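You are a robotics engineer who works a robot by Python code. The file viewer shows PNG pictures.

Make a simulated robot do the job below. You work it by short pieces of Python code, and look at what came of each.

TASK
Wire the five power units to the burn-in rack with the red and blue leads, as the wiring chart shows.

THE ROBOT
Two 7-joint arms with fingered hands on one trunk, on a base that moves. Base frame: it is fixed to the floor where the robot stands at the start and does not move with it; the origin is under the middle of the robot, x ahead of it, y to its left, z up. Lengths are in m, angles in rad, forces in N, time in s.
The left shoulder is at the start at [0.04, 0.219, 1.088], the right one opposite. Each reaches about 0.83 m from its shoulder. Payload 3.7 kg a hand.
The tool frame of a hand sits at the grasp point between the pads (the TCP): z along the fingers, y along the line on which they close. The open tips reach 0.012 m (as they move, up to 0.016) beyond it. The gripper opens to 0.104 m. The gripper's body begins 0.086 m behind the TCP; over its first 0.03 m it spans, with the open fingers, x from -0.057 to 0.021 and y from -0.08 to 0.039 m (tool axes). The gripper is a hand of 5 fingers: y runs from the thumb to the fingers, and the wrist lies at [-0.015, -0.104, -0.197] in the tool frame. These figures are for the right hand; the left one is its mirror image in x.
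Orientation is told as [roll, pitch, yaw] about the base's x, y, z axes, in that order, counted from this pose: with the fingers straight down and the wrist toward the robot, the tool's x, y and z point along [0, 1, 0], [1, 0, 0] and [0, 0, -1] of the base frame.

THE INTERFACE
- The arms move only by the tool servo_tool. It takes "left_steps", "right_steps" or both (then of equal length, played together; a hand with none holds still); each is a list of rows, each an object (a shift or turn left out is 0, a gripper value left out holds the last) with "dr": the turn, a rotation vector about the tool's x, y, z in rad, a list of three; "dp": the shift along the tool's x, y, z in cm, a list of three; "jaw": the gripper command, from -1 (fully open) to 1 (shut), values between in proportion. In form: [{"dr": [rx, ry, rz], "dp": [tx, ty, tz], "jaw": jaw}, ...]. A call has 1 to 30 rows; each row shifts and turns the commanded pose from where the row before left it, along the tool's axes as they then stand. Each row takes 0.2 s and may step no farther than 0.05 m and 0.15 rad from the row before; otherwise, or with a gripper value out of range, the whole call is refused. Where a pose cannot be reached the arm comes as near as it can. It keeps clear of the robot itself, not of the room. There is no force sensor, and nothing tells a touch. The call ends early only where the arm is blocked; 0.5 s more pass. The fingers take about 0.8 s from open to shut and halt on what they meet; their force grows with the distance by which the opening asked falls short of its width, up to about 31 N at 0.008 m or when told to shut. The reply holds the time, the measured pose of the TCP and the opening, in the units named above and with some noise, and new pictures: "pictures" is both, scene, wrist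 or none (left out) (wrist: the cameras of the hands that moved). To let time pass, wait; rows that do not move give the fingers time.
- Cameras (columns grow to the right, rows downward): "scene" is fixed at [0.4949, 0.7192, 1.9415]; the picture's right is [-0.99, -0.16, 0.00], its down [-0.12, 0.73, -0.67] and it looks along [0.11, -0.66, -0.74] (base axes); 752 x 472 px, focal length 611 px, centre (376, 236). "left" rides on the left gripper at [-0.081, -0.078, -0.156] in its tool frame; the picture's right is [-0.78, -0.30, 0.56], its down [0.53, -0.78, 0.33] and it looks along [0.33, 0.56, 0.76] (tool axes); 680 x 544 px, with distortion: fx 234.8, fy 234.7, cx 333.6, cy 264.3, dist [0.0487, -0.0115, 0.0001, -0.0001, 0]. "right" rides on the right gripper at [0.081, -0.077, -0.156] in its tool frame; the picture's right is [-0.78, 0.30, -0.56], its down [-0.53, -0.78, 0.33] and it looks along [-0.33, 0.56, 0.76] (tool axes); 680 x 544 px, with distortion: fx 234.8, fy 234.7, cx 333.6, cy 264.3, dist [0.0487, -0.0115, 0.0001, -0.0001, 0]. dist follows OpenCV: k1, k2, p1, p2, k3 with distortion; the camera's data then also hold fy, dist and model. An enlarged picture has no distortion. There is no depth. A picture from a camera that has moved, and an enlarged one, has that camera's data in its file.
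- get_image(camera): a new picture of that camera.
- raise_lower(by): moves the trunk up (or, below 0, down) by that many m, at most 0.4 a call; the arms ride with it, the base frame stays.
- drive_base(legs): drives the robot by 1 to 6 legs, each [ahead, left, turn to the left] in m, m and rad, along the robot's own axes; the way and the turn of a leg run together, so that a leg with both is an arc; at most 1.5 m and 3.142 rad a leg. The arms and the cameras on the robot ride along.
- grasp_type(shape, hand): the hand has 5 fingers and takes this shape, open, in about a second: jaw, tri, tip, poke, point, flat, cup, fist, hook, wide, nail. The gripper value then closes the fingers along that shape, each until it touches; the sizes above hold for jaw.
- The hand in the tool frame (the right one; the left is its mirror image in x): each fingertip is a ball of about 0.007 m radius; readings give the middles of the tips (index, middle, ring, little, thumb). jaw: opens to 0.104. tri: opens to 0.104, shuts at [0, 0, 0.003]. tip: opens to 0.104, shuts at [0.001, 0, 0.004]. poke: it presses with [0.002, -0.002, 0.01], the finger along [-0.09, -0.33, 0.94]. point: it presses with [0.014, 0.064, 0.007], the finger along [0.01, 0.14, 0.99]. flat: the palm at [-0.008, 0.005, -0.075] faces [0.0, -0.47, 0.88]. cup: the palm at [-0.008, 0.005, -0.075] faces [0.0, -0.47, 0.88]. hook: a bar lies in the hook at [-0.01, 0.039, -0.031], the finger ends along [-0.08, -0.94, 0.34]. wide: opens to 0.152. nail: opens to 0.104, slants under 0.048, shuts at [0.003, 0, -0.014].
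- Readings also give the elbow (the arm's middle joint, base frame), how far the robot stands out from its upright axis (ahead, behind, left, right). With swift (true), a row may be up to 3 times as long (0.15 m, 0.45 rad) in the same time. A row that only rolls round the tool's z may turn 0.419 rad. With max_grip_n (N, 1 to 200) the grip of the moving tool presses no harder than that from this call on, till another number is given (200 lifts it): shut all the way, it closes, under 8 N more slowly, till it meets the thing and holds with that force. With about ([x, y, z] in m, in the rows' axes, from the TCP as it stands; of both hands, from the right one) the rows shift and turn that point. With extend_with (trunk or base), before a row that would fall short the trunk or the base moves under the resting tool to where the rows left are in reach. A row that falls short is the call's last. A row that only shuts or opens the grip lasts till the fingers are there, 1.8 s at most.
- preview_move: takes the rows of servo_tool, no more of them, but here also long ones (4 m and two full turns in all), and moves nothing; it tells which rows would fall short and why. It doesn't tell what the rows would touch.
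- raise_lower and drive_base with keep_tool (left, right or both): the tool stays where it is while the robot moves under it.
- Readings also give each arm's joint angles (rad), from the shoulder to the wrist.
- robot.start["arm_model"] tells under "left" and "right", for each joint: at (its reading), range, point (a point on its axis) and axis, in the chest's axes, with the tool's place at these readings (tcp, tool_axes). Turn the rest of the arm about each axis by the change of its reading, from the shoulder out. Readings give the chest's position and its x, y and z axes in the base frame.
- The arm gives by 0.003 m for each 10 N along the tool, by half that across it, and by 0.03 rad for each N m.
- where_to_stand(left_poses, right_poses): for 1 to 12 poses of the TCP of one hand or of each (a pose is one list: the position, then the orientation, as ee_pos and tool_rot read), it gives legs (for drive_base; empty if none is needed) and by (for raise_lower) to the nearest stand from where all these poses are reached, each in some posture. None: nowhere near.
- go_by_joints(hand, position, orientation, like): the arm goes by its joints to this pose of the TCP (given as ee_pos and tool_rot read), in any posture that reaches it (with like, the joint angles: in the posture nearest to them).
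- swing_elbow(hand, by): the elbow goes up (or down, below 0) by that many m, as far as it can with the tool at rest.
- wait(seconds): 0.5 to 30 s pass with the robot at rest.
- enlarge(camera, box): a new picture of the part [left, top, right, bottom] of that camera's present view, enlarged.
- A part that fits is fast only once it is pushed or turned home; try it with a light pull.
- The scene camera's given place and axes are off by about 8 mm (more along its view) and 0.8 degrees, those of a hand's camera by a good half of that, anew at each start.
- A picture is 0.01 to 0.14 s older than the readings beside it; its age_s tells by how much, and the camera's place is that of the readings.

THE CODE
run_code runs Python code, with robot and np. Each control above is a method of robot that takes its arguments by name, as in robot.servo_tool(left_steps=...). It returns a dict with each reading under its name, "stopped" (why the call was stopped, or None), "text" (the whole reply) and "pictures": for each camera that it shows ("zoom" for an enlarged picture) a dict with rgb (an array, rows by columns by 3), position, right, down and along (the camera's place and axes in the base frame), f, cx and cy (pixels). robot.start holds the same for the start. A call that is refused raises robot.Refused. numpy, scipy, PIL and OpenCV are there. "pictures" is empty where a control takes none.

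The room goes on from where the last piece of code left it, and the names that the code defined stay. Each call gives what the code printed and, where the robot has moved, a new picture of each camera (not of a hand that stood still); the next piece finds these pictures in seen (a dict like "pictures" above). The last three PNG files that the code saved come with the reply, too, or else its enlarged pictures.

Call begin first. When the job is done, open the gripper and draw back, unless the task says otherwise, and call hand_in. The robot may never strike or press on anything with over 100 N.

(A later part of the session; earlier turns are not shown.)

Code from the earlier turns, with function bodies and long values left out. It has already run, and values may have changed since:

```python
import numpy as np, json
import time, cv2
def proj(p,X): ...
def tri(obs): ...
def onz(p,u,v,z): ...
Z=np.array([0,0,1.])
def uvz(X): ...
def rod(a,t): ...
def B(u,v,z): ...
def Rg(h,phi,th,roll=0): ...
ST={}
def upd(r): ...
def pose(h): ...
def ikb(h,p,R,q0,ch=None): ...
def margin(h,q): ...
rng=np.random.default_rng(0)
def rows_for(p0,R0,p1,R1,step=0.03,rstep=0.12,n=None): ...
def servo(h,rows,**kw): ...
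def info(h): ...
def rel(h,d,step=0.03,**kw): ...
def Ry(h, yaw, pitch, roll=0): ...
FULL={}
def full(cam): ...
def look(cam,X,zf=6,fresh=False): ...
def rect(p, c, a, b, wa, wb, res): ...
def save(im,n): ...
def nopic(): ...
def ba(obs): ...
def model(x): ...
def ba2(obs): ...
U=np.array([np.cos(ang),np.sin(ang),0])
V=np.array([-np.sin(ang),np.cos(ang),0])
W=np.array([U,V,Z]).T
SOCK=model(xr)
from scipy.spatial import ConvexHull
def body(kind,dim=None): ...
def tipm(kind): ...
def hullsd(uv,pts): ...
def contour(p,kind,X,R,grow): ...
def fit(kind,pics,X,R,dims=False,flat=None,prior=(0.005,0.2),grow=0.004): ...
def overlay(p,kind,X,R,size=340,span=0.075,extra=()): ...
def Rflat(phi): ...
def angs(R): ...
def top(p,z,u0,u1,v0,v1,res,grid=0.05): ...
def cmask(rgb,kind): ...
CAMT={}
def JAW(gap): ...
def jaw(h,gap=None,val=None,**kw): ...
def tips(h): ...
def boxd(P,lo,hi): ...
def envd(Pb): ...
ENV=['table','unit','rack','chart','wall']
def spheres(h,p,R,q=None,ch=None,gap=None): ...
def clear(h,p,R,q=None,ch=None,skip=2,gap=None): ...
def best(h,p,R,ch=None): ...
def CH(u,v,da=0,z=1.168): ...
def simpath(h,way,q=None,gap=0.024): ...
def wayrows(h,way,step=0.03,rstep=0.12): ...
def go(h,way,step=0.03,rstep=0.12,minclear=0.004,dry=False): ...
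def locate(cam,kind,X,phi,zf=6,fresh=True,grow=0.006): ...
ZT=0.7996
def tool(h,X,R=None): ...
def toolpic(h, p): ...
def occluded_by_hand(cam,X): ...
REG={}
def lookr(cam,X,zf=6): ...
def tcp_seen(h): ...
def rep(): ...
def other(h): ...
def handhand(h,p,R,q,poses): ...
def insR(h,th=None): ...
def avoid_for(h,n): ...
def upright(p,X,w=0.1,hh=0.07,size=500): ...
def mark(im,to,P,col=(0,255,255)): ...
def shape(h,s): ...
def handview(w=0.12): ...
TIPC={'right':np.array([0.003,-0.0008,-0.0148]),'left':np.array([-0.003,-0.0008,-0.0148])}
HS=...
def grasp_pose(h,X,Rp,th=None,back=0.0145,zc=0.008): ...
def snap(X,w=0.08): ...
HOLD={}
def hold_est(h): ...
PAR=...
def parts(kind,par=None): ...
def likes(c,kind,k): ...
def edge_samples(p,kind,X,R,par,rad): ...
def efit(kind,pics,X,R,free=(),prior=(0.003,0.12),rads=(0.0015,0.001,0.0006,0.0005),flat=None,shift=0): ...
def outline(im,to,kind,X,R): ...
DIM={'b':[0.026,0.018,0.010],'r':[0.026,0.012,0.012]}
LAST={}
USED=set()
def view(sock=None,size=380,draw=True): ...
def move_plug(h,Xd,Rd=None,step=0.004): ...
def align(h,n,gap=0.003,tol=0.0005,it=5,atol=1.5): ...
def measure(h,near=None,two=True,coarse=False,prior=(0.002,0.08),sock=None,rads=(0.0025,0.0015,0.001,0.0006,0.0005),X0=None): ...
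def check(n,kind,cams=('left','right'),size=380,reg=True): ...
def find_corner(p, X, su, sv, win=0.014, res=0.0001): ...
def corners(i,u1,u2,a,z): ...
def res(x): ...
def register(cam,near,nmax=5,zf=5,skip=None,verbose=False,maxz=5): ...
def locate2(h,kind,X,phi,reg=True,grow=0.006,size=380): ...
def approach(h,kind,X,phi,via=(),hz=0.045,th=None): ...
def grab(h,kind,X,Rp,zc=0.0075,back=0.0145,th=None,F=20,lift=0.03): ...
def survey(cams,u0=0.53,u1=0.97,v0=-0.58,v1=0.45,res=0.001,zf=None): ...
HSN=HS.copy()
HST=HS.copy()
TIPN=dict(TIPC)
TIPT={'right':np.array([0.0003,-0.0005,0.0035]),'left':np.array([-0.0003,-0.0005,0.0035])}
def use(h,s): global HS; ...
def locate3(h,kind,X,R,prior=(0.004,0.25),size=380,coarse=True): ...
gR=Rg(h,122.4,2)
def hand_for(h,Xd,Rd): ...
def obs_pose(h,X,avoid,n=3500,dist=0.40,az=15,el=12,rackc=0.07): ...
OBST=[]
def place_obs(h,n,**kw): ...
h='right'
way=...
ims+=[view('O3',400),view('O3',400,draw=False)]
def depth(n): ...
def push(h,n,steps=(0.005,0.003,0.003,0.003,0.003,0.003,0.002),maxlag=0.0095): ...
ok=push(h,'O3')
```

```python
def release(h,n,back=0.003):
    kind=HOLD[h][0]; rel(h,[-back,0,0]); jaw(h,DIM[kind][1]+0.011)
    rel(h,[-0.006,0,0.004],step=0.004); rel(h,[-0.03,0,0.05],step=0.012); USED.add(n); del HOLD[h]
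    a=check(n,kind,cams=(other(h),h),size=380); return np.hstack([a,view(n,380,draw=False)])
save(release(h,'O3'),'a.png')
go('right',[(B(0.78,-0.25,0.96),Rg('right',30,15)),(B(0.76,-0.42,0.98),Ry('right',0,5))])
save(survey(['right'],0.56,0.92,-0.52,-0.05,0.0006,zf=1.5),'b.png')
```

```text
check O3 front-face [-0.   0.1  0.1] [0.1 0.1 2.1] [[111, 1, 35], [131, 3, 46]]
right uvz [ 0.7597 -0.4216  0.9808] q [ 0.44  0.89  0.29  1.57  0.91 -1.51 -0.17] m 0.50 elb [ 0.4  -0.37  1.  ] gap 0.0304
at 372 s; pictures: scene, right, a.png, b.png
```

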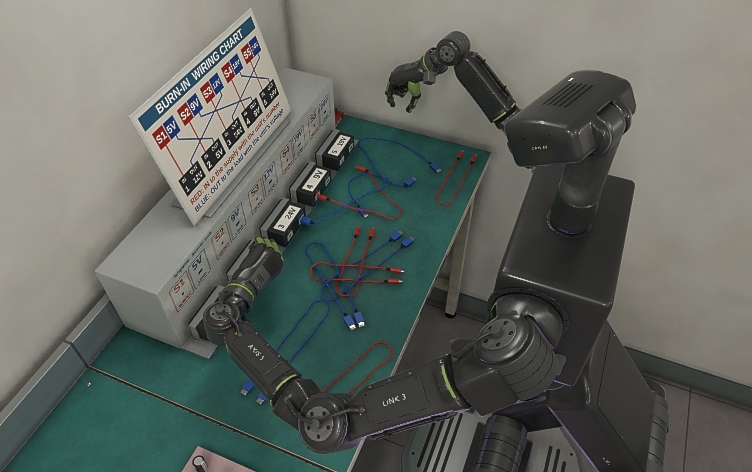

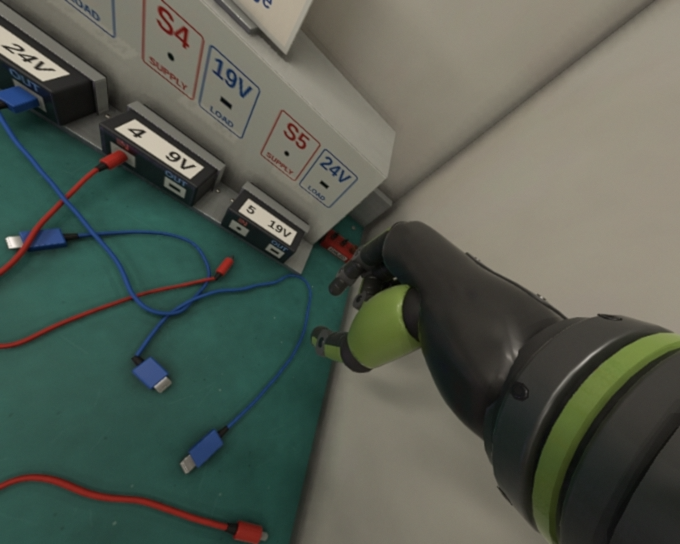

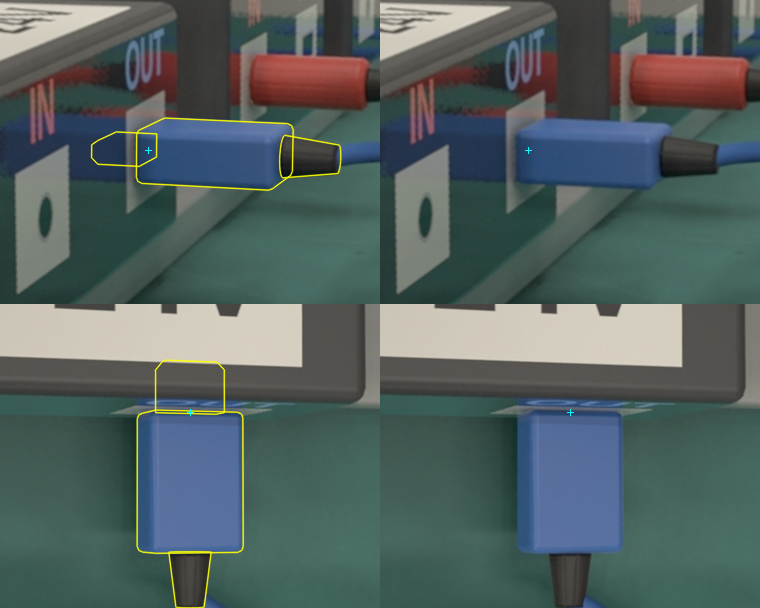

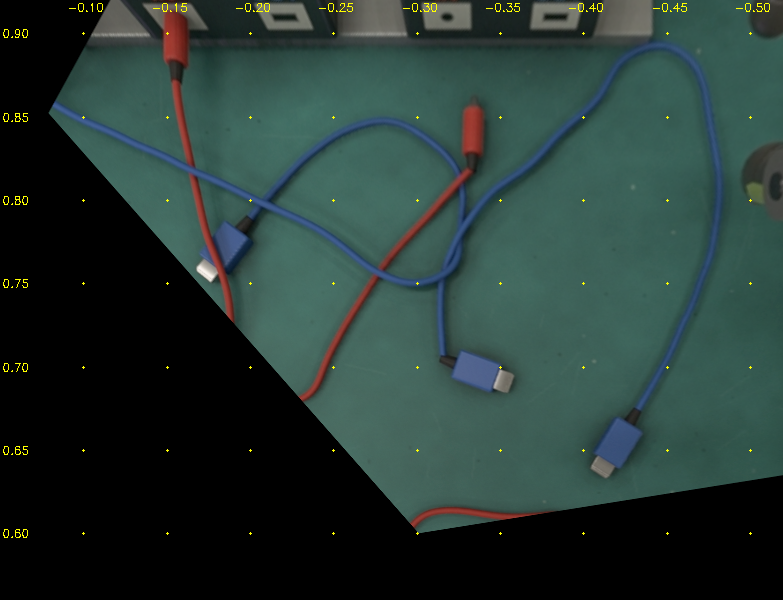

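```python
for k in FULL: full(k)
print(uvz(tri([(FULL['right'],290,55),(FULL['scene'],290,113)])[0]),tri([(FULL['right'],290,55),(FULL['scene'],290,113)])[1])
go('right',[(B(0.80,-0.33,1.04),Ry('right',0,45))])
p=full('right'); sc=look('scene',B(1.03,-0.05,1.13),2.2)
def chartim(p,u0,tilt): 
    b=-(np.sin(tilt)*U+np.cos(tilt)*Z); return rect(p,B(u0,-0.05,1.01)-0.13*b,-V,b,0.44,0.26,0.001).astype(np.float32)
from scipy.optimize import minimize
def cost(x):
    a,b=[cv2.GaussianBlur(chartim(q,x[0],x[1]).mean(2),(0,0),1.5)[20:-20,150:-10] for q in (p,sc)]; return -np.corrcoef(a.ravel(),b.ravel())[0,1]
g=min([(cost((u,t)),u,t) for u in np.arange(0.98,1.02,0.004) for t in np.arange(0.15,0.42,0.03)]); s=minimize(cost,g[1:],method='Nelder-Mead',options=dict(xatol=1e-4,initial_simplex=np.array(g[1:])+[[0,0],[.002,0],[0,.01]])); print(s.x,s.fun)
save(np.hstack([chartim(p,*s.x),chartim(sc,*s.x)]).astype(np.uint8),'a.png')
```

```text
[ 1.0014 -0.2649  1.0022] [0.0049, 0.0049]
right uvz [ 0.8007 -0.3292  1.0395] q [ 0.21  0.52  0.48  1.99  0.78 -0.96 -0.2 ] m 0.52 elb [ 0.38 -0.28  0.91] gap 0.0304
[0.9959 0.2605] -0.6702171896995907
at 374 s; pictures: scene, right, a.png
```

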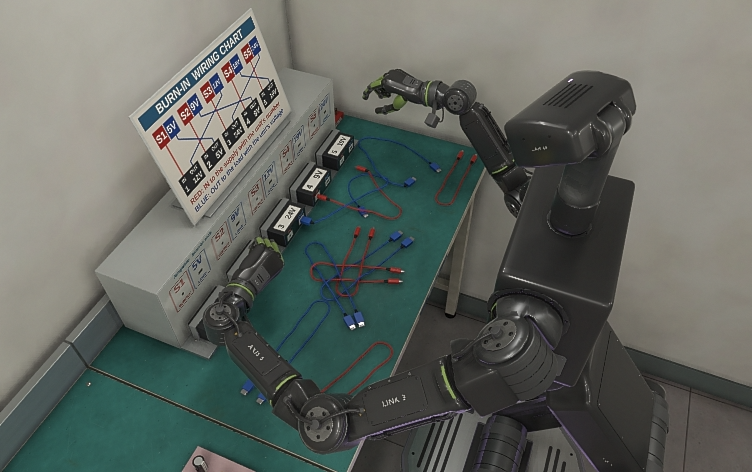

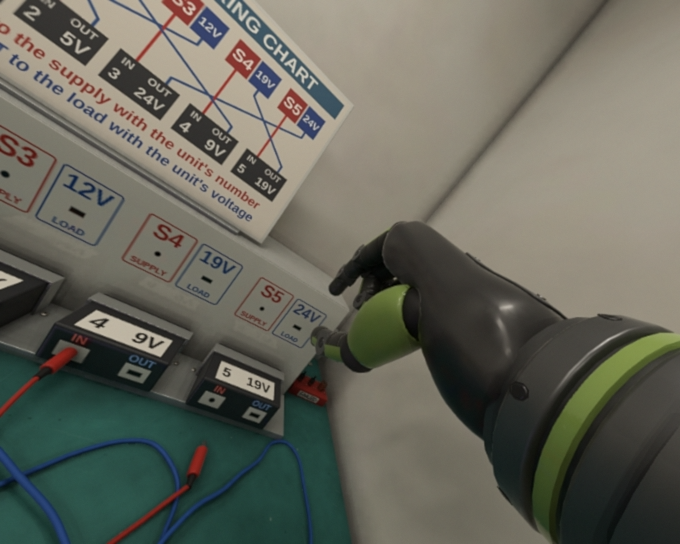

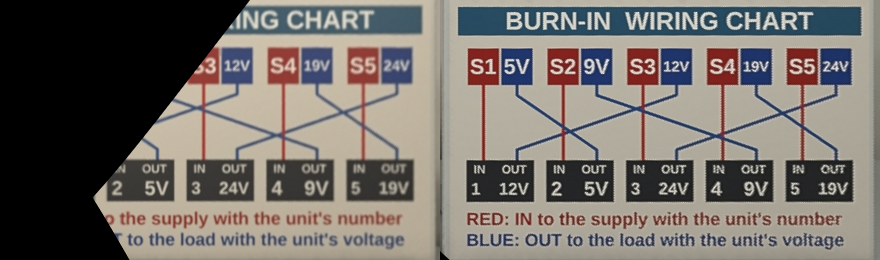

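```python
def envd(Pb):
    P=Pb@W; cs=np.array([np.cos(.26),0,-np.sin(.26)]); cu=np.array([np.sin(.26),0,np.cos(.26)]); Q=P-[0.9959,0,1.01]
    Pc=np.stack([Q@cs,Q[:,1],Q@cu],1)
    return np.stack([boxd(P,[.53,-.6,.7],[1.3,2,ZT]),boxd(P,[.8896,-.41,.7],[1,.31,.857]),boxd(P,[.9646,-.44,.7],[1.2,.34,1.0]),boxd(Pc,[0,-.275,-.01],[.05,.175,.28]),P[:,1]+0.565],1)
use('right','nail'); jaw('right',0.023)
R=Rg('right',0,18); go('right',[(B(0.86,-0.25,1.0)-R@TIPC['right'],Rg('right',20,18)),(B(0.88,-0.25,0.95)-R@TIPC['right'],R)])
register('left',SOCK['L3']); register('right',SOCK['L4']); ps,Rs=tcp_seen('right'); c_=ps+Rs@HSN[13,:3]
im,to=upright(lookr('left',c_,4),c_,0.16,0.14,600); mark(im,to,c_); mark(im,to,FULL['right']['position'],(255,0,255))
A=np.linspace(0,6.29,40); cv2.polylines(im,[to(c_+0.028*(np.outer(np.cos(A),U)+np.outer(np.sin(A),Z))).astype(np.int32)],True,(255,255,0),1); save(im,'a.png')
```

```text
right uvz [ 0.8801 -0.2518  0.9339] q [ 0.83  0.08  0.    1.34 -0.6  -1.78  1.38] m 0.22 elb [ 0.55 -0.14  0.97] gap 0.0229
at 381 s; pictures: scene, right, a.png
```

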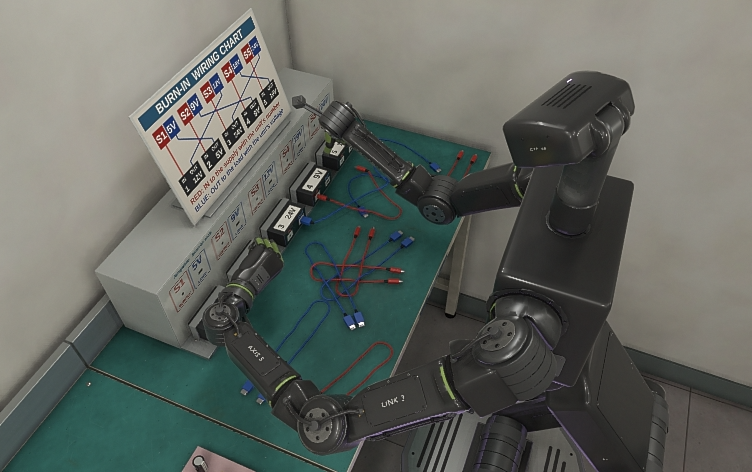

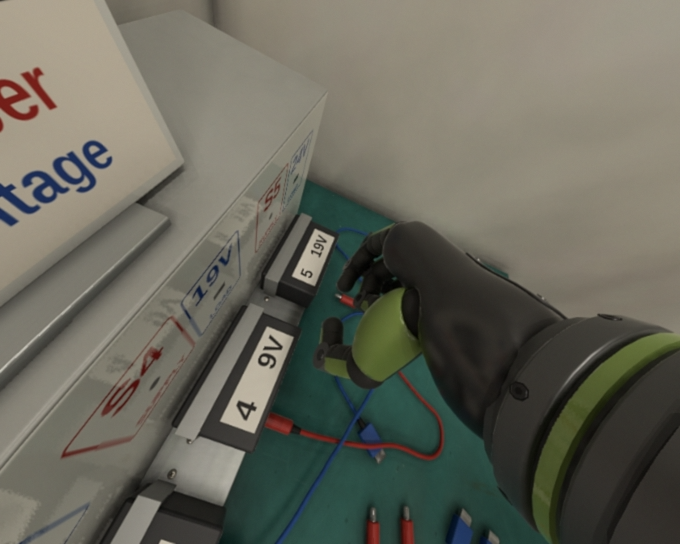

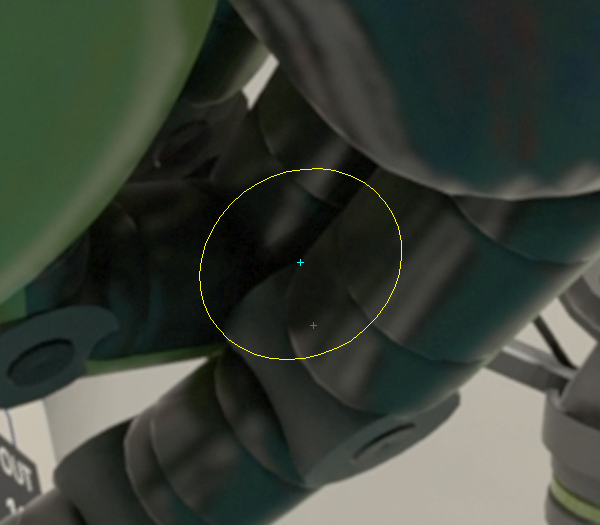

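```python
full('scene'); im,to=upright(look('scene',c_,6),c_,0.14,0.12,500); mark(im,to,c_); mark(im,to,FULL['right']['position'],(255,0,255))
cv2.circle(im,tuple(int(x) for x in to(c_)[0]),int(0.028/0.14*500),(255,255,0),1); mark(im,to,c_+0.028*U,(255,0,0)); save(im,'a.png')
```

```text
at 381 s; pictures: a.png
```

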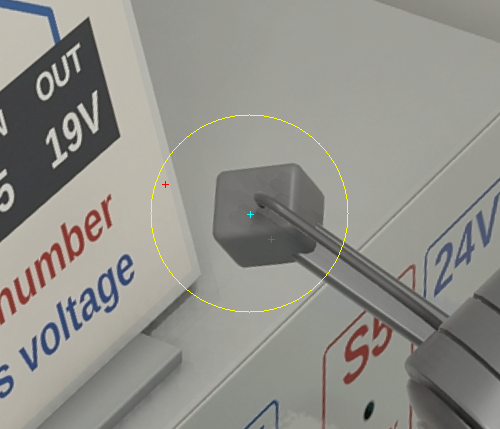

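```python
for A in (HSN,HST): A[13]=[.085,-.087,-.168,.021]
use('right','nail'); TH=17; h='right'
Xp,Rp,a=approach(h,'r',B(0.856,-0.334,0),0,via=[(B(0.82,-0.33,0.90),Rg(h,0,TH))],hz=0.04); save(a,'a.png')
print(clear(h,*grasp_pose(h,Xp,Rp),skip=0))
```

```text
right uvz [ 0.8418 -0.3355  0.8328] q [ 0.6   0.19  0.13  1.35 -0.5  -1.56  1.38] m 0.45 elb [ 0.49 -0.18  0.92] gap 0.0229
located [ 0.8573 -0.3342  0.807 ] [-3.5 -4.7 -0.1] [[49, 3, 3]]
(0.001, 0, 'table')
at 383 s; pictures: scene, right, a.png
```

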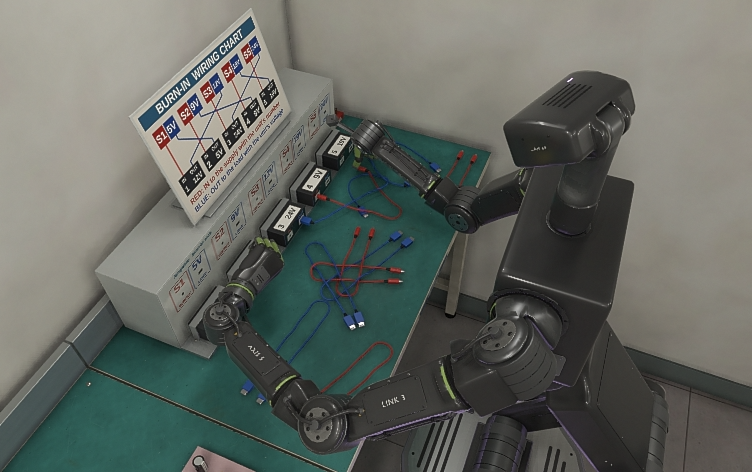

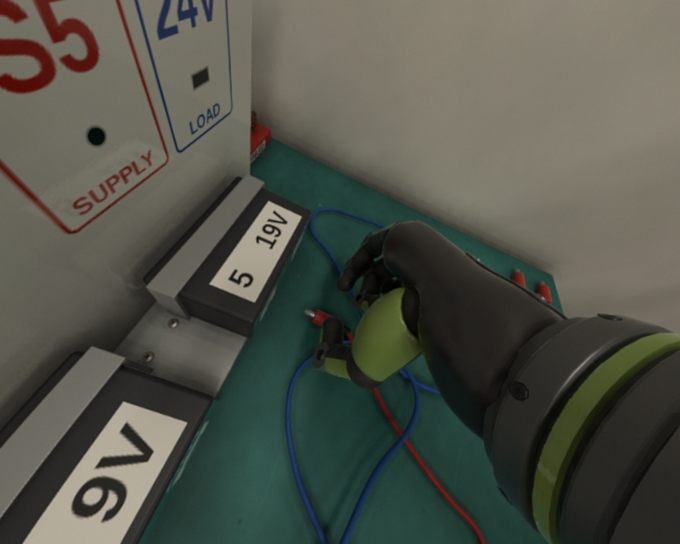

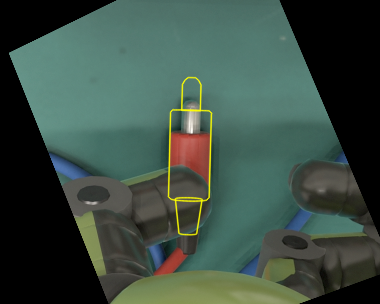

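```python
def tmask(rgb):
    f=cv2.GaussianBlur(rgb.astype(np.float32),(0,0),0.8); R,G,Bc=f[...,0],f[...,1],f[...,2]
    return (R<0.72*G)&(Bc<1.03*G)&(Bc>0.7*G)&(G>28)
def coarse(kind,p,X,phi,rad=0.012,dphi=24):
    m=cmask(p['rgb'],kind).astype(np.float32); t=tmask(p['rgb']).astype(np.float32); k=0.25; sz=(int(m.shape[1]*k),int(m.shape[0]*k))
    m=cv2.resize(m,sz,interpolation=cv2.INTER_AREA); t=cv2.resize(t,sz,interpolation=cv2.INTER_AREA); bestv=(-1e9,)
    s=p['f']/((X-p['position'])@p['along'])*k; c0=X-0.013*Rflat(phi)[:,0]; pad=int(0.06*s)
    m=cv2.copyMakeBorder(m,pad,pad,pad,pad,cv2.BORDER_CONSTANT); t=cv2.copyMakeBorder(t,pad,pad,pad,pad,cv2.BORDER_CONSTANT); cp=proj(p,c0)[0]*k
    for a in np.arange(phi-dphi,phi+dphi+1,4):
        R=Rflat(a); Xa=c0+0.013*R[:,0]; n=int(0.04*s); Ms=[]
        for mm in parts(kind):
            uv=proj(p,Xa+mm@R.T)*k-cp+n; M=np.zeros((2*n+1,2*n+1),np.uint8); cv2.fillConvexPoly(M,(uv[ConvexHull(uv).vertices]*16).astype(np.int32),1,8,4); Ms.append(M)
        rr=max(1,int(0.002*s)); ring=cv2.dilate(Ms[0],np.ones((2*rr+1,2*rr+1),np.uint8))-Ms[0]; allm=(Ms[0]|Ms[1]|Ms[2]).astype(np.float32)
        sc=cv2.filter2D(m,-1,Ms[0].astype(np.float32)-0.7*ring-0.7*((Ms[1]|Ms[2])&(1-Ms[0])))-1.5*cv2.filter2D(t,-1,allm)
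        yy,xx=np.mgrid[:sc.shape[0],:sc.shape[1]]; sc[np.hypot(xx-pad-cp[0],yy-pad-cp[1])>rad*s]=-1e9
        j=np.unravel_index(sc.argmax(),sc.shape); v=sc[j]/Ms[0].sum()
        if v>bestv[0]: bestv=(v,onz(p,(j[1]-pad)/k+1.5,(j[0]-pad)/k+1.5,X[2])+0.013*R[:,0],a)
    return bestv
def locate2(h,kind,X,phi,reg=True,grow=0.012,size=380,dphi=24):
    X=X.copy(); X[2]=ZT+DIM[kind][2]/2
    if reg: register(h,X,nmax=3,maxz=3)
    else: full(h); REG[h]=np.zeros(6)
    p=lookr(h,X-0.012*Rflat(phi)[:,0]); v,X1,a1=coarse(kind,p,X,phi,grow,dphi)
    X2,R2,ql=efit(kind,[p],X1,Rflat(a1),flat=X[2],rads=(0.002,0.001,0.0006)); print('located',uvz(X2),angs(R2),ql,round(v,2))
    a,to=upright(p,X2-0.012*R2[:,0],0.11,0.088,size); outline(a,to,kind,X2,R2); return X2,R2,a
def hover(h,gp,gR,hz):
    d=gR@(CAMT[h][0]-TIPC[h]); return gp+d/d[2]*hz
def approach(h,kind,X,phi,via=(),hz=0.04,th=None,gap=0.011):
    gp,gR=grasp_pose(h,X,Rflat(phi),th)
    jaw(h,DIM[kind][1]+gap)
    go(h,list(via)+[(hover(h,gp,gR,hz),gR)])
    return locate2(h,kind,X,phi)
def grab(h,kind,X,Rp,zc=0.0075,back=0.0155,th=None,F=22,lift=0.03):
    gp,gR=grasp_pose(h,X,Rp,th,back=back,zc=zc); ps,Rs=tcp_seen(h)
    servo(h,rows_for(ps,Rs,gp+0.013*Z,gR,0.01,0.08))
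    X,Rp,a=locate2(h,kind,X,angs(Rp)[0],grow=0.003,dphi=8)
    gp,gR=grasp_pose(h,X,Rp,th,back=back,zc=zc); ps,Rs=tcp_seen(h)
    servo(h,rows_for(ps,Rs,gp+0.010*Z,gR,0.004,0.05)+rows_for(gp+0.010*Z,gR,gp,gR,0.003))
    z0=pose(h)[0][2]; jaw(h,val=1.0,max_grip_n=5); g0=ST[h+'_finger_gap']
    rel(h,[0,0,0.012],step=0.006); servo(h,[{'jaw':1.0}]*2,max_grip_n=F); rel(h,[0,0,lift-0.012],step=0.008)
    print('grab z',round(z0,4),'want',round(gp[2],4),'gap',g0,ST[h+'_finger_gap'])
    HOLD[h]=(kind,gR.T@(X-gp-0.0005*Z)+[0,-0.002,0],gR.T@Rflat(angs(Rp)[0]))
    measure(h,two=False,prior=(0.0012,0.04)); return np.hstack([a,view(),view(draw=False)])
Xp,Rp,a=locate2(h,'r',B(0.851,-0.334,0),0)
save(grab(h,'r',Xp,Rp),'a.png')
```

```text
located [ 0.8508 -0.334   0.8072] [-2.7 -1.1  0. ] [[52, 23, 20]] 0.23
located [ 0.8511 -0.3335  0.8079] [-1.2  1.3 -0. ] [[92, 23, 21]] 0.84
grab z 0.7951 want 0.7921 gap 0.0045 0.0003
plug [ 0.8498 -0.3306  0.8371] [ 7.2 -2.9  0.5] [[5, 9, 10]] tool [ 16.2  -2.8 -10.6] gap 0.0003
at 391 s; pictures: scene, right, a.png
```

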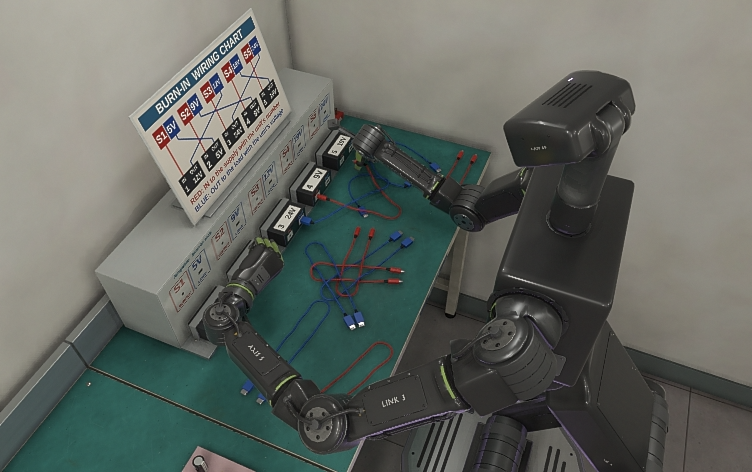

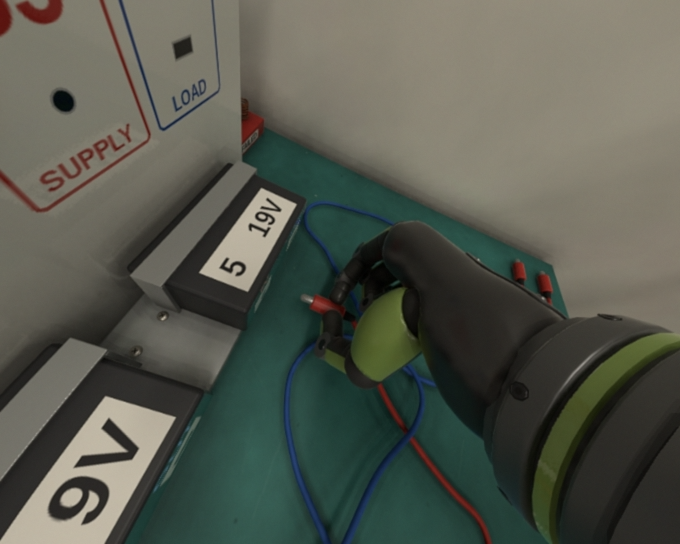

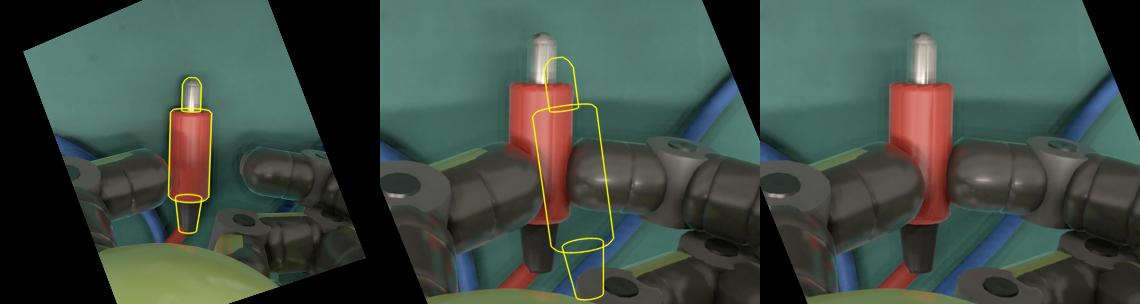

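```python
register('left',SOCK['O4']); register('right',SOCK['I5']); X=B(0.84,-0.331,0.825)
a,_=upright(lookr('left',X),X,0.09,0.07,500); b,_=upright(lookr('right',X),X,0.09,0.07,500); save(np.hstack([a,b]),'a.png'); print(tips('right'))
```

```text
[[ 0.0041  0.0057 -0.012 ]
 [-0.009  -0.0031 -0.0577]
 [-0.0255 -0.0035 -0.0656]
 [-0.0369 -0.0052 -0.0711]
 [ 0.0048 -0.0143 -0.0139]]
at 391 s; pictures: a.png
```

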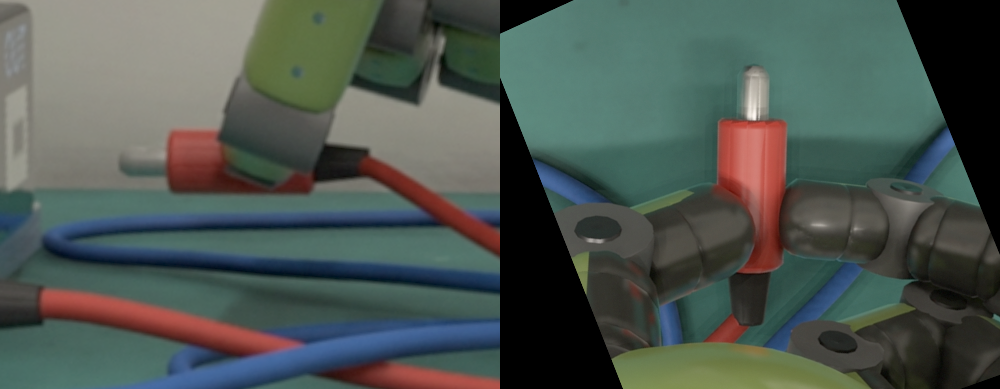

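```python
HOLD[h]=('r',HOLD[h][1]+np.array([0,-0.001,0.006]),gR.T@gR@Rg(h,0,TH).T@Rflat(0))
measure(h,coarse=True,prior=(0.004,0.1)); ims=[view()]
n='S4'; way=[hand_for(h,B(0.85,-0.31,0.90),Rflat(0)),hand_for(h,SOCK[n]-0.07*U+0.01*Z,Rflat(0)),hand_for(h,SOCK[n]-0.035*U,Rflat(0))]
go(h,way,step=0.015,rstep=0.1); measure(h,SOCK[n],sock=n,coarse=True); ims.append(view(n)); save(np.hstack(ims),'a.png')
```

```text
plug [ 0.8541 -0.3288  0.8311] [-1.6 -0.2  0.2] [[65, 23, 33], [60, 7, 40]] tool [18.6 -4.7 -3.6] gap 0.0003
right uvz [ 0.9141 -0.1721  0.9221] q [ 0.93 -0.02 -0.13  1.1  -0.6  -1.77  1.58] m 0.23 elb [ 0.57 -0.11  1.  ] gap 0.0003
tip-sock [-24.3  -0.3  -0.4] [-0.   0.1 -0.1] [[63, 34, 44], [77, 32, 33]] tool [18.4 -4.7 -3.8] gap 0.0003
at 396 s; pictures: scene, right, a.png
```

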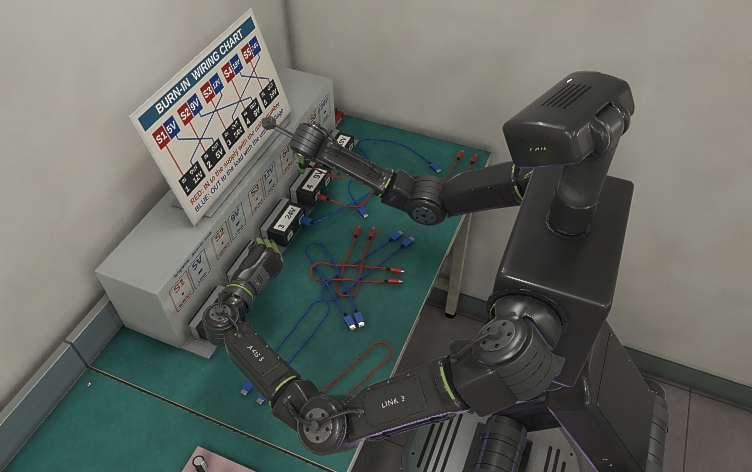

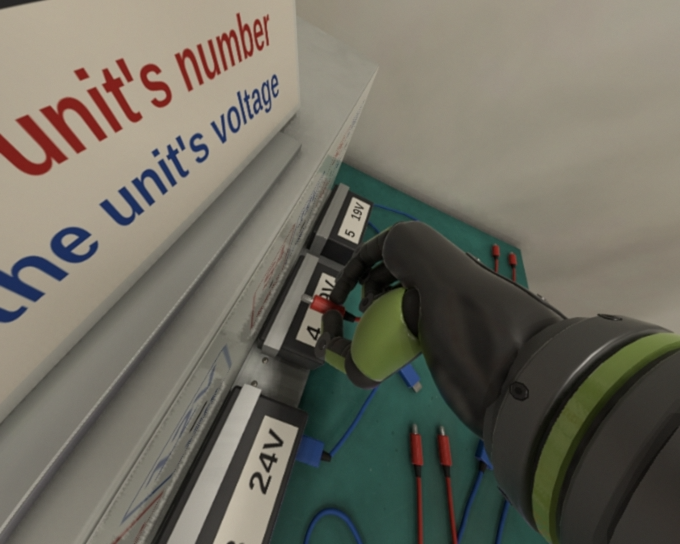

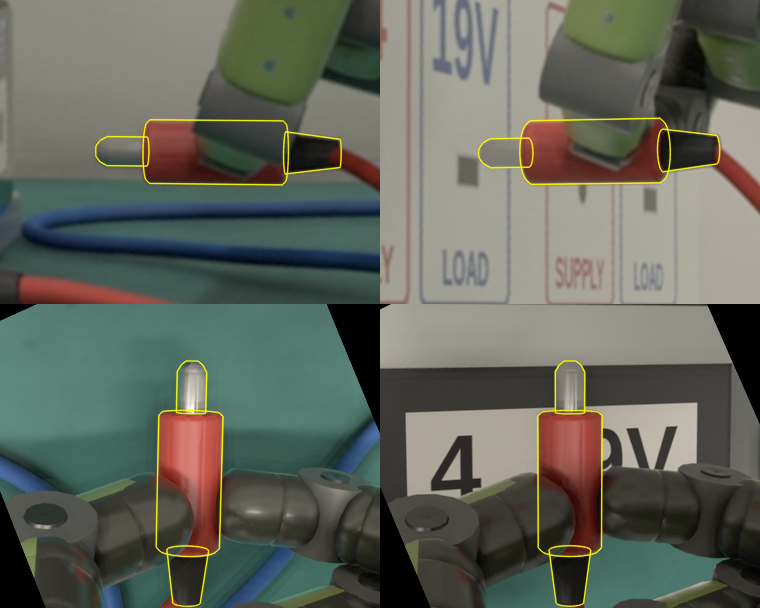

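```python
align(h,n,gap=0.010,it=1); ok=align(h,n); print(ok); ims=[view(n)]
if ok: ok=push(h,n); print(ok); ims+=[view(n),view(n,draw=False)]
save(np.hstack(ims),'a.png')
```

```text
tip-sock [-9.7 -0.9  0.2] [-0.1  0.2  0. ] [[64, 22, 30], [75, 28, 27]] tool [18.4 -4.7 -3.7] gap 0.0003
tip-sock [-3.8  0.4 -0.6] [-0.1  0.3 -0.1] [[63, 36, 29], [69, 19, 25]] tool [18.6 -4.8 -3.9] gap 0.0003
tip-sock [-3.3  0.4 -0.1] [-0.1  0.3 -0.1] [[63, 37, 27], [72, 20, 23]] tool [18.6 -4.8 -3.9] gap 0.0003
True
tip-sock [1.1 0.1 0.1] [ 0.3  0.9 -0. ] [[67, 15, 34], [75, 15, 24]] tool [18.4 -4.8 -4. ] gap 0.0003
tip-sock [2.7 0.  0. ] [-0.1 -0.5  0. ] [[61, 2, 31], [75, 9, 25]] tool [17.5 -4.7 -3.7] gap 0.0002
tip-sock [ 4.2 -0.2  0. ] [-0.2  0.7  0.1] [[53, 0, 32], [72, 9, 24]] tool [17.3 -4.5 -4. ] gap 0.0002
tip-sock [ 5.5 -0.1  0.1] [0.9 0.6 0. ] [[37, 0, 19], [69, 3, 25]] tool [16.8 -4.5 -5. ] gap 0.0001
tip-sock [8.5 0.3 0.3] [ 1.2  1.2 -0. ] [[16, 0, 29], [73, 0, 26]] tool [16.6 -4.7 -5.5] gap 0.0001
tip-sock [9.5 0.6 0.2] [ 1.3  0.7 -0.1] [[12, 0, 27], [73, 0, 23]] tool [16.3 -4.8 -5.6] gap 0.0001
tip-sock [9.6 0.1 0.2] [1.  0.6 0.1] [[13, 0, 21], [68, 0, 26]] tool [15.8 -4.5 -5.4] gap 0.0002
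home; lag 7.2
True
at 404 s; pictures: scene, right, a.png
```

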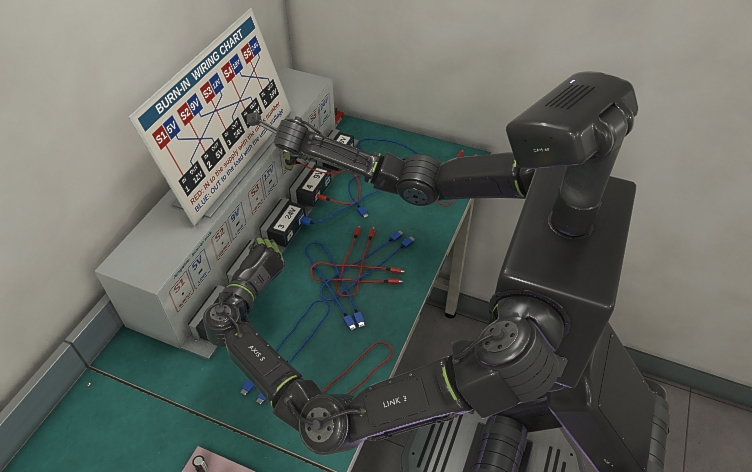

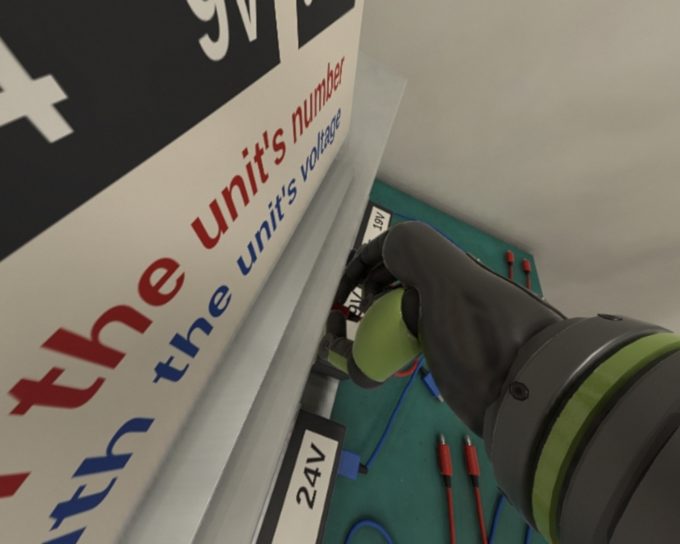

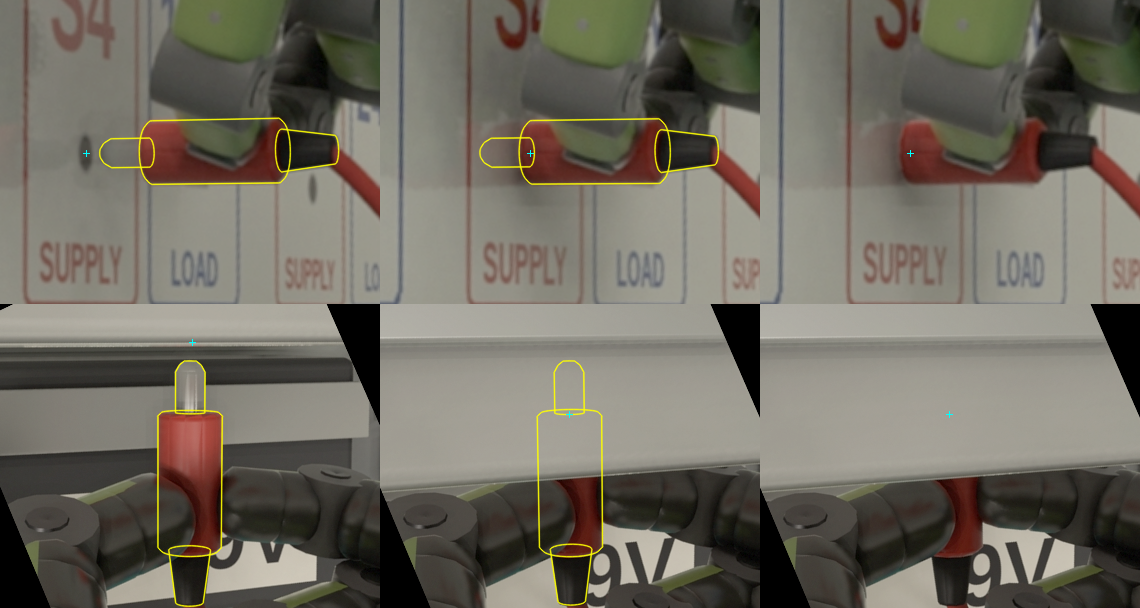

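```python
save(release(h,n),'a.png')
go('right',[(B(0.82,-0.22,1.0),Rg('right',10,17)),(B(0.76,-0.42,0.99),Ry('right',0,5))])
save(survey(['right'],0.56,0.92,-0.52,-0.05,0.0006,zf=1.5),'b.png')
```

```text
check S4 front-face [ 0.1  0.2 -0.1] [ 0.9  0.7 -0. ] [[107, 0, 34], [117, 8, 22]]
right uvz [ 0.7609 -0.4224  0.9897] q [ 0.6   0.66  0.47  1.57  0.65 -1.72 -0.37] m 0.28 elb [ 0.45 -0.32  0.98] gap 0.0223
at 412 s; pictures: scene, right, a.png, b.png
```

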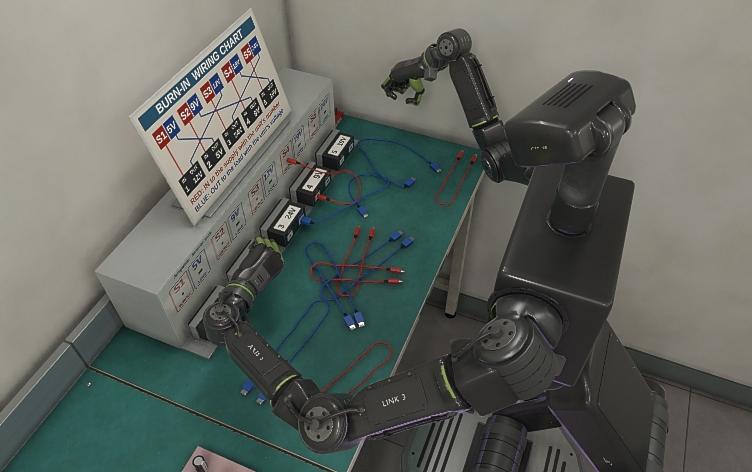

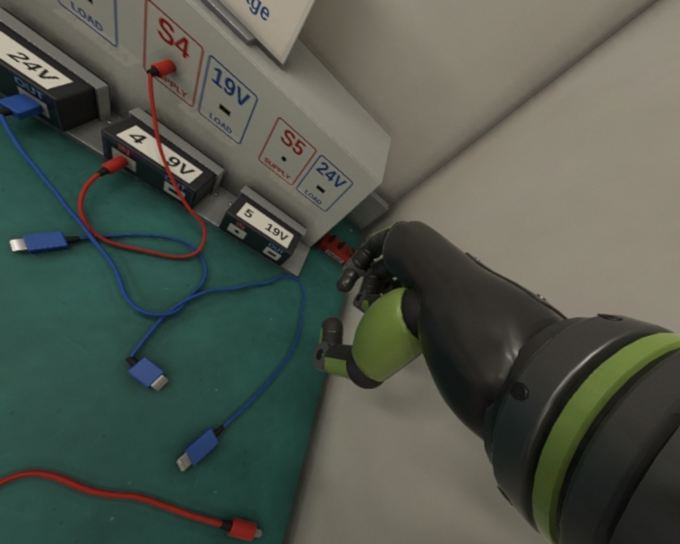

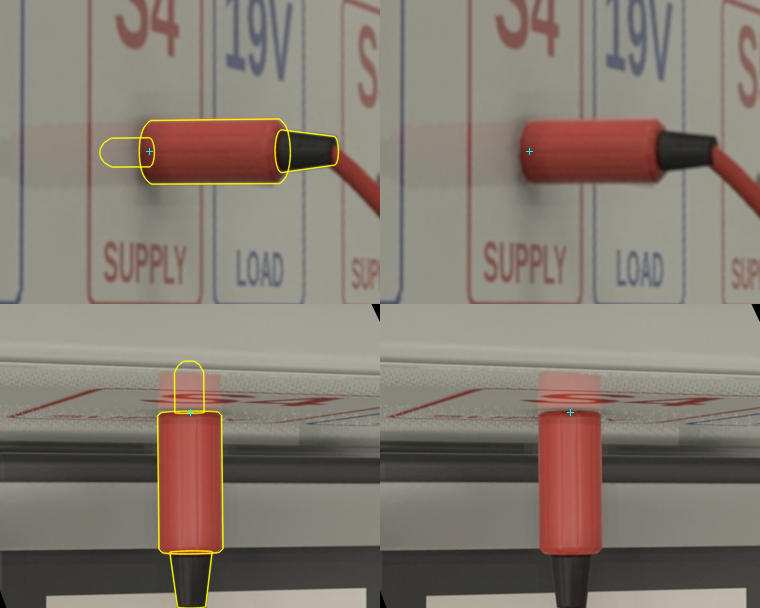

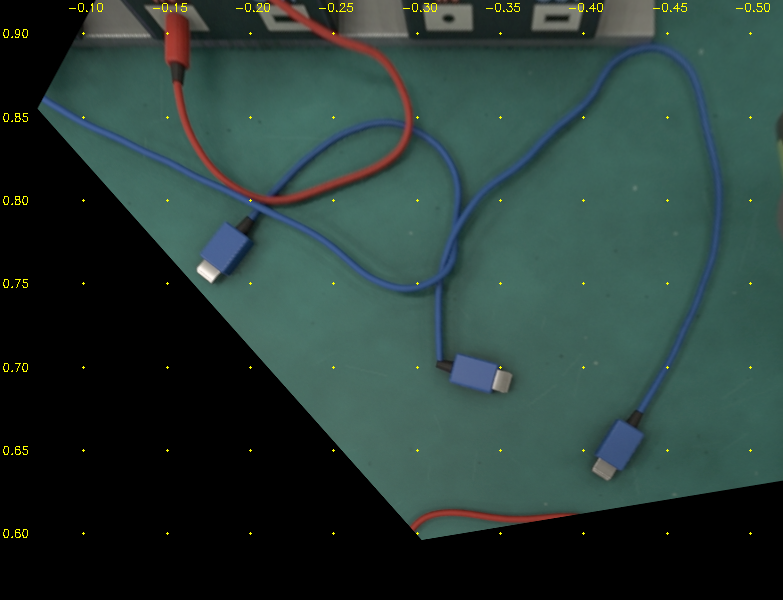

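```python
def feas(h,c_,phi,th,ch=None,sh='tip'):
    global HS
    old=HS; HS=HST if sh=='tip' else HSN
    R=Rg(h,phi,th); p=B(c_[0],c_[1],ZT+0.008)-R@(TIPT if sh=='tip' else TIPN)[h]; m,q=best(h,p,R,ch)
    P,r=spheres(h,p,R,q,ch,gap=0.028); d=envd(P)-r[:,None]; HS=old
    return round(float(m),2),round(float(d[:,1:].min()),3),ENV[1+d[:,1:].min(0).argmin()],None if q is None else np.round(q,1)
for nm,c_,phs in [('BE-right',(.658,-.423),[(-30,0),(-30,15),(150,0),(150,-15)]),('BE-left',(.697,-.335),[(75,0),(75,15),(-105,17)]),('RE',(.59,-.507),[(89,0),(89,-15)]),('lay',(.68,-.36),[(180,0),(170,0),(-40,0),(0,17),(120,17),(140,17)])]:
    for ph,th in phs: print(nm,ph,th,feas('right',c_,ph,th))
```

```text
BE-right -30 0 (0.32, 0.093, 'wall', array([ 1.3,  1.2, -1.7,  1.5,  1.1, -1.7,  2.5]))
BE-right -30 15 (0.24, 0.087, 'wall', array([ 0.6,  1.2, -0.9,  1.7,  0.7, -1.8,  2.7]))
BE-right 150 0 (0.03, -0.013, 'wall', array([-1.1,  2.1, -0. ,  1.1,  0.2,  1. ,  0.9]))
BE-right 150 -15 (1.02, 0.013, 'wall', array([ 0.1,  1.5, -0.7,  1.4, -0.7,  0.7,  1.3]))
BE-left 75 0 (0.61, 0.065, 'wall', array([ 1.2,  1.5, -1.7,  1.9,  0.7, -0.7,  1.2]))
BE-left 75 15 (0.72, 0.062, 'wall', array([ 1.1,  1.5, -1.7,  1.8,  1. , -0.4,  1. ]))
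BE-left -105 17 (0.16, 0.091, 'rack', array([ 1.4,  0.7, -1.9,  0.9,  1.8, -1.8, -2.6]))
RE 89 0 (-1.0, -0.013, 'wall', None)
RE 89 -15 (0.77, 0.02, 'wall', array([ 1.1,  1.8, -1.8,  1.7,  0.9, -0.3,  0.5]))
lay 180 0 (0.6, 0.043, 'wall', array([ 1.1,  1.2, -1.5,  1.1,  2.3, -1.4, -1.9]))
lay 170 0 (0.65, 0.042, 'wall', array([ 0.7,  1.2, -0.9,  1.2,  2. , -1.4, -1.7]))
lay -40 0 (0.19, 0.13, 'unit', array([ 1.6,  1. , -2.2,  1.4,  1.4, -1.6,  2.8]))
lay 0 17 (0.45, 0.081, 'wall', array([ 0.6,  1.3, -1. ,  2. ,  0.5, -1.6,  2.4]))
lay 120 17 (0.88, 0.032, 'wall', array([ 0.1,  1.2, -0.2,  1.3,  1.9, -1.1, -0.8]))
lay 140 17 (0.71, 0.021, 'wall', array([ 0.7,  1.2, -0.8,  1.1,  2.1, -1.3, -1.2]))
at 412 s; pictures: none, as the robot has not moved
```

```python
h='right'; use(h,'nail'); X=B(0.6925,-0.3475,0); gp,gR=grasp_pose(h,X,Rflat(255))
go(h,[(B(0.72,-0.30,0.97),Rg(h,110,10))])
upd(robot.swing_elbow(hand=h,by=0.14)); info(h)
way=[(B(0.72,-0.28,0.95),Rg(h,180,10)),(B(0.70,-0.31,0.90),Rg(h,230,15)),(hover(h,gp,gR,0.04),gR)]
go(h,way+[(gp,gR)],dry=True)
```

```text
right uvz [ 0.7192 -0.2985  0.9705] q [ 0.43  0.77  0.29  1.75  1.14 -1.75 -0.19] m 0.26 elb [ 0.41 -0.34  0.97] gap 0.0223
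right uvz [ 0.7201 -0.2979  0.9696] q [ 0.43  1.36 -0.28  1.75  1.63 -1.13 -0.08] m 0.77 elb [ 0.35 -0.43  1.11] gap 0.0223
(0.003, 4, 'table') 0.03 0.0002 [ 1.33  0.71 -1.85  0.85  1.75 -1.82 -2.64] {'stopped': None, 'text': 'every row is in reach\nright fingertips at the last pose, as now bent (base frame): [[0.579, -0.48, 0.805], [0.608, -0.473, 0.835], [0.62, -0.46, 0.838], [0.627, -0.449, 0.841], [0.613, -0.498, 0.807]]', 'every row is in reach': '', 'right fingertips at the last pose, as now bent (base frame)': [[0.579, -0.48, 0.805], [0.608, -0.473, 0.835], [0.62, -0.46, 0.838], [0.627, -0.449, 0.841], [0.613, -0.498, 0.807]], 'pictures': {}}
at 415 s; pictures: scene, right
```

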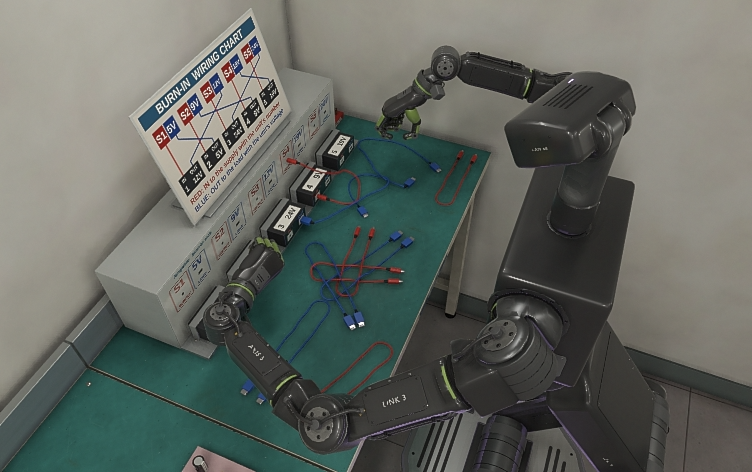

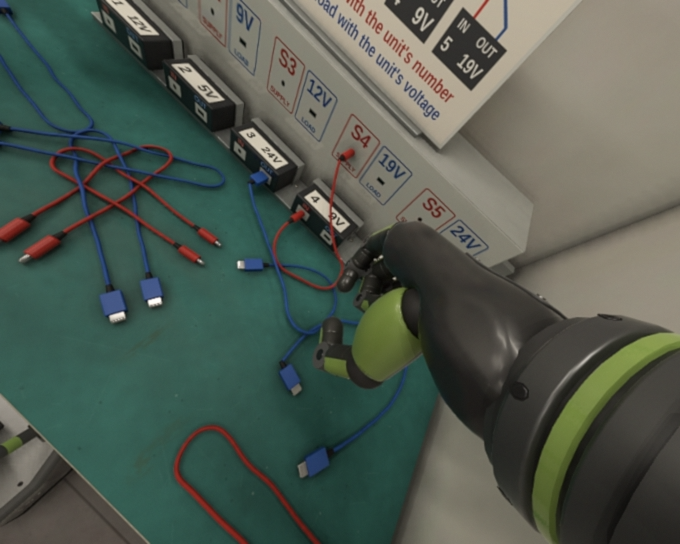

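```python
jaw(h,0.029)
for w in way: go(h,[w]); print(clear(h,*pose(h),np.array(ST[h+'_joint angles']),skip=9))
Xp,Rp,a=locate2(h,'b',X,255); save(a,'a.png')
```

```text
right uvz [ 0.7197 -0.281   0.9505] q [ 1.02  0.94 -0.65  1.15  1.78 -1.9  -1.3 ] m 0.10 elb [ 0.48 -0.37  1.08] gap 0.028
(0.122, 12, 'wall')
right uvz [ 0.7001 -0.3093  0.8988] q [ 1.44  0.83 -1.64  0.92  1.93 -2.   -2.2 ] m 0.00 elb [ 0.53 -0.34  1.14] gap 0.028
(0.107, 12, 'rack')
right uvz [ 0.7126 -0.347   0.834 ] q [ 1.38  0.71 -1.79  0.8   1.7  -1.92 -2.69] m 0.09 elb [ 0.55 -0.31  1.12] gap 0.028
(0.071, 9, 'table')
right reg [] [] [0. 0. 0.] [0. 0. 0.]
located [ 0.6962 -0.3456  0.8055] [-105.9    0.    -0.1] [[128, 30, 29]] 0.88
at 422 s; pictures: scene, right, a.png
```

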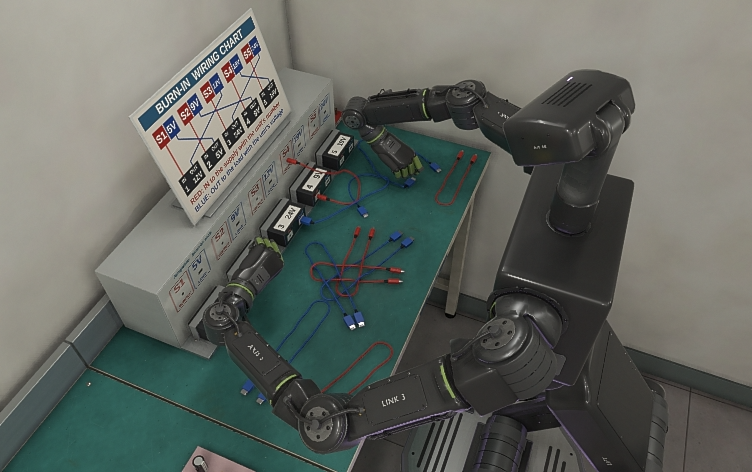

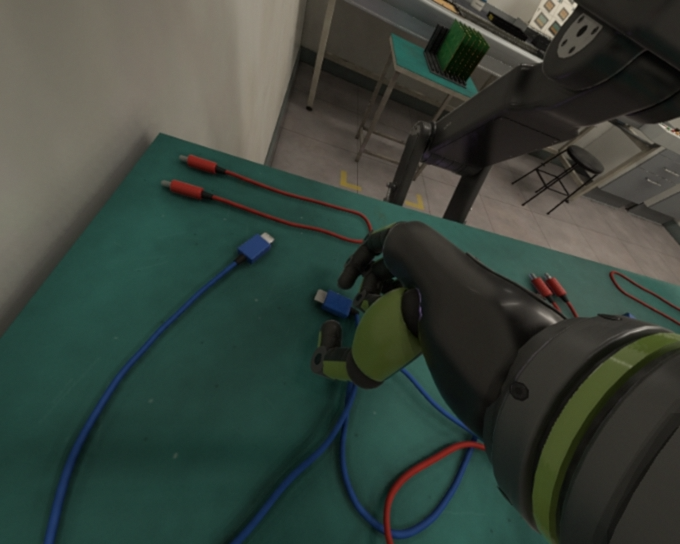

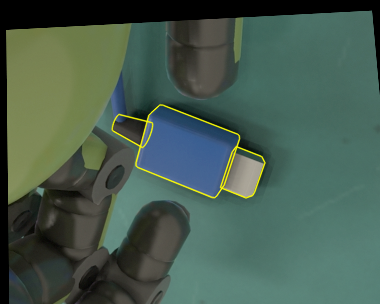

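```python
save(grab(h,'b',Xp,Rp,zc=0.007,back=0.016),'a.png'); info(h)
```

```text
right reg [] [] [0. 0. 0.] [0. 0. 0.]
located [ 0.6945 -0.3446  0.8037] [-106.1   -0.3    1.8] [[102, 37, 28]] 0.83
grab z 0.7931 want 0.7916 gap 0.0159 0.0113
right reg [] [] [0. 0. 0.] [0. 0. 0.]
plug [ 0.6979 -0.3457  0.8334] [-104.2   -1.8    6.5] [[86, 17, 37]] tool [16.6 -2.5 -6.1] gap 0.0113
right uvz [ 0.6975 -0.3311  0.8222] q [ 1.37  0.75 -1.8   0.93  1.74 -1.89 -2.58] m 0.12 elb [ 0.55 -0.32  1.11] gap 0.0113
at 429 s; pictures: scene, right, a.png
```

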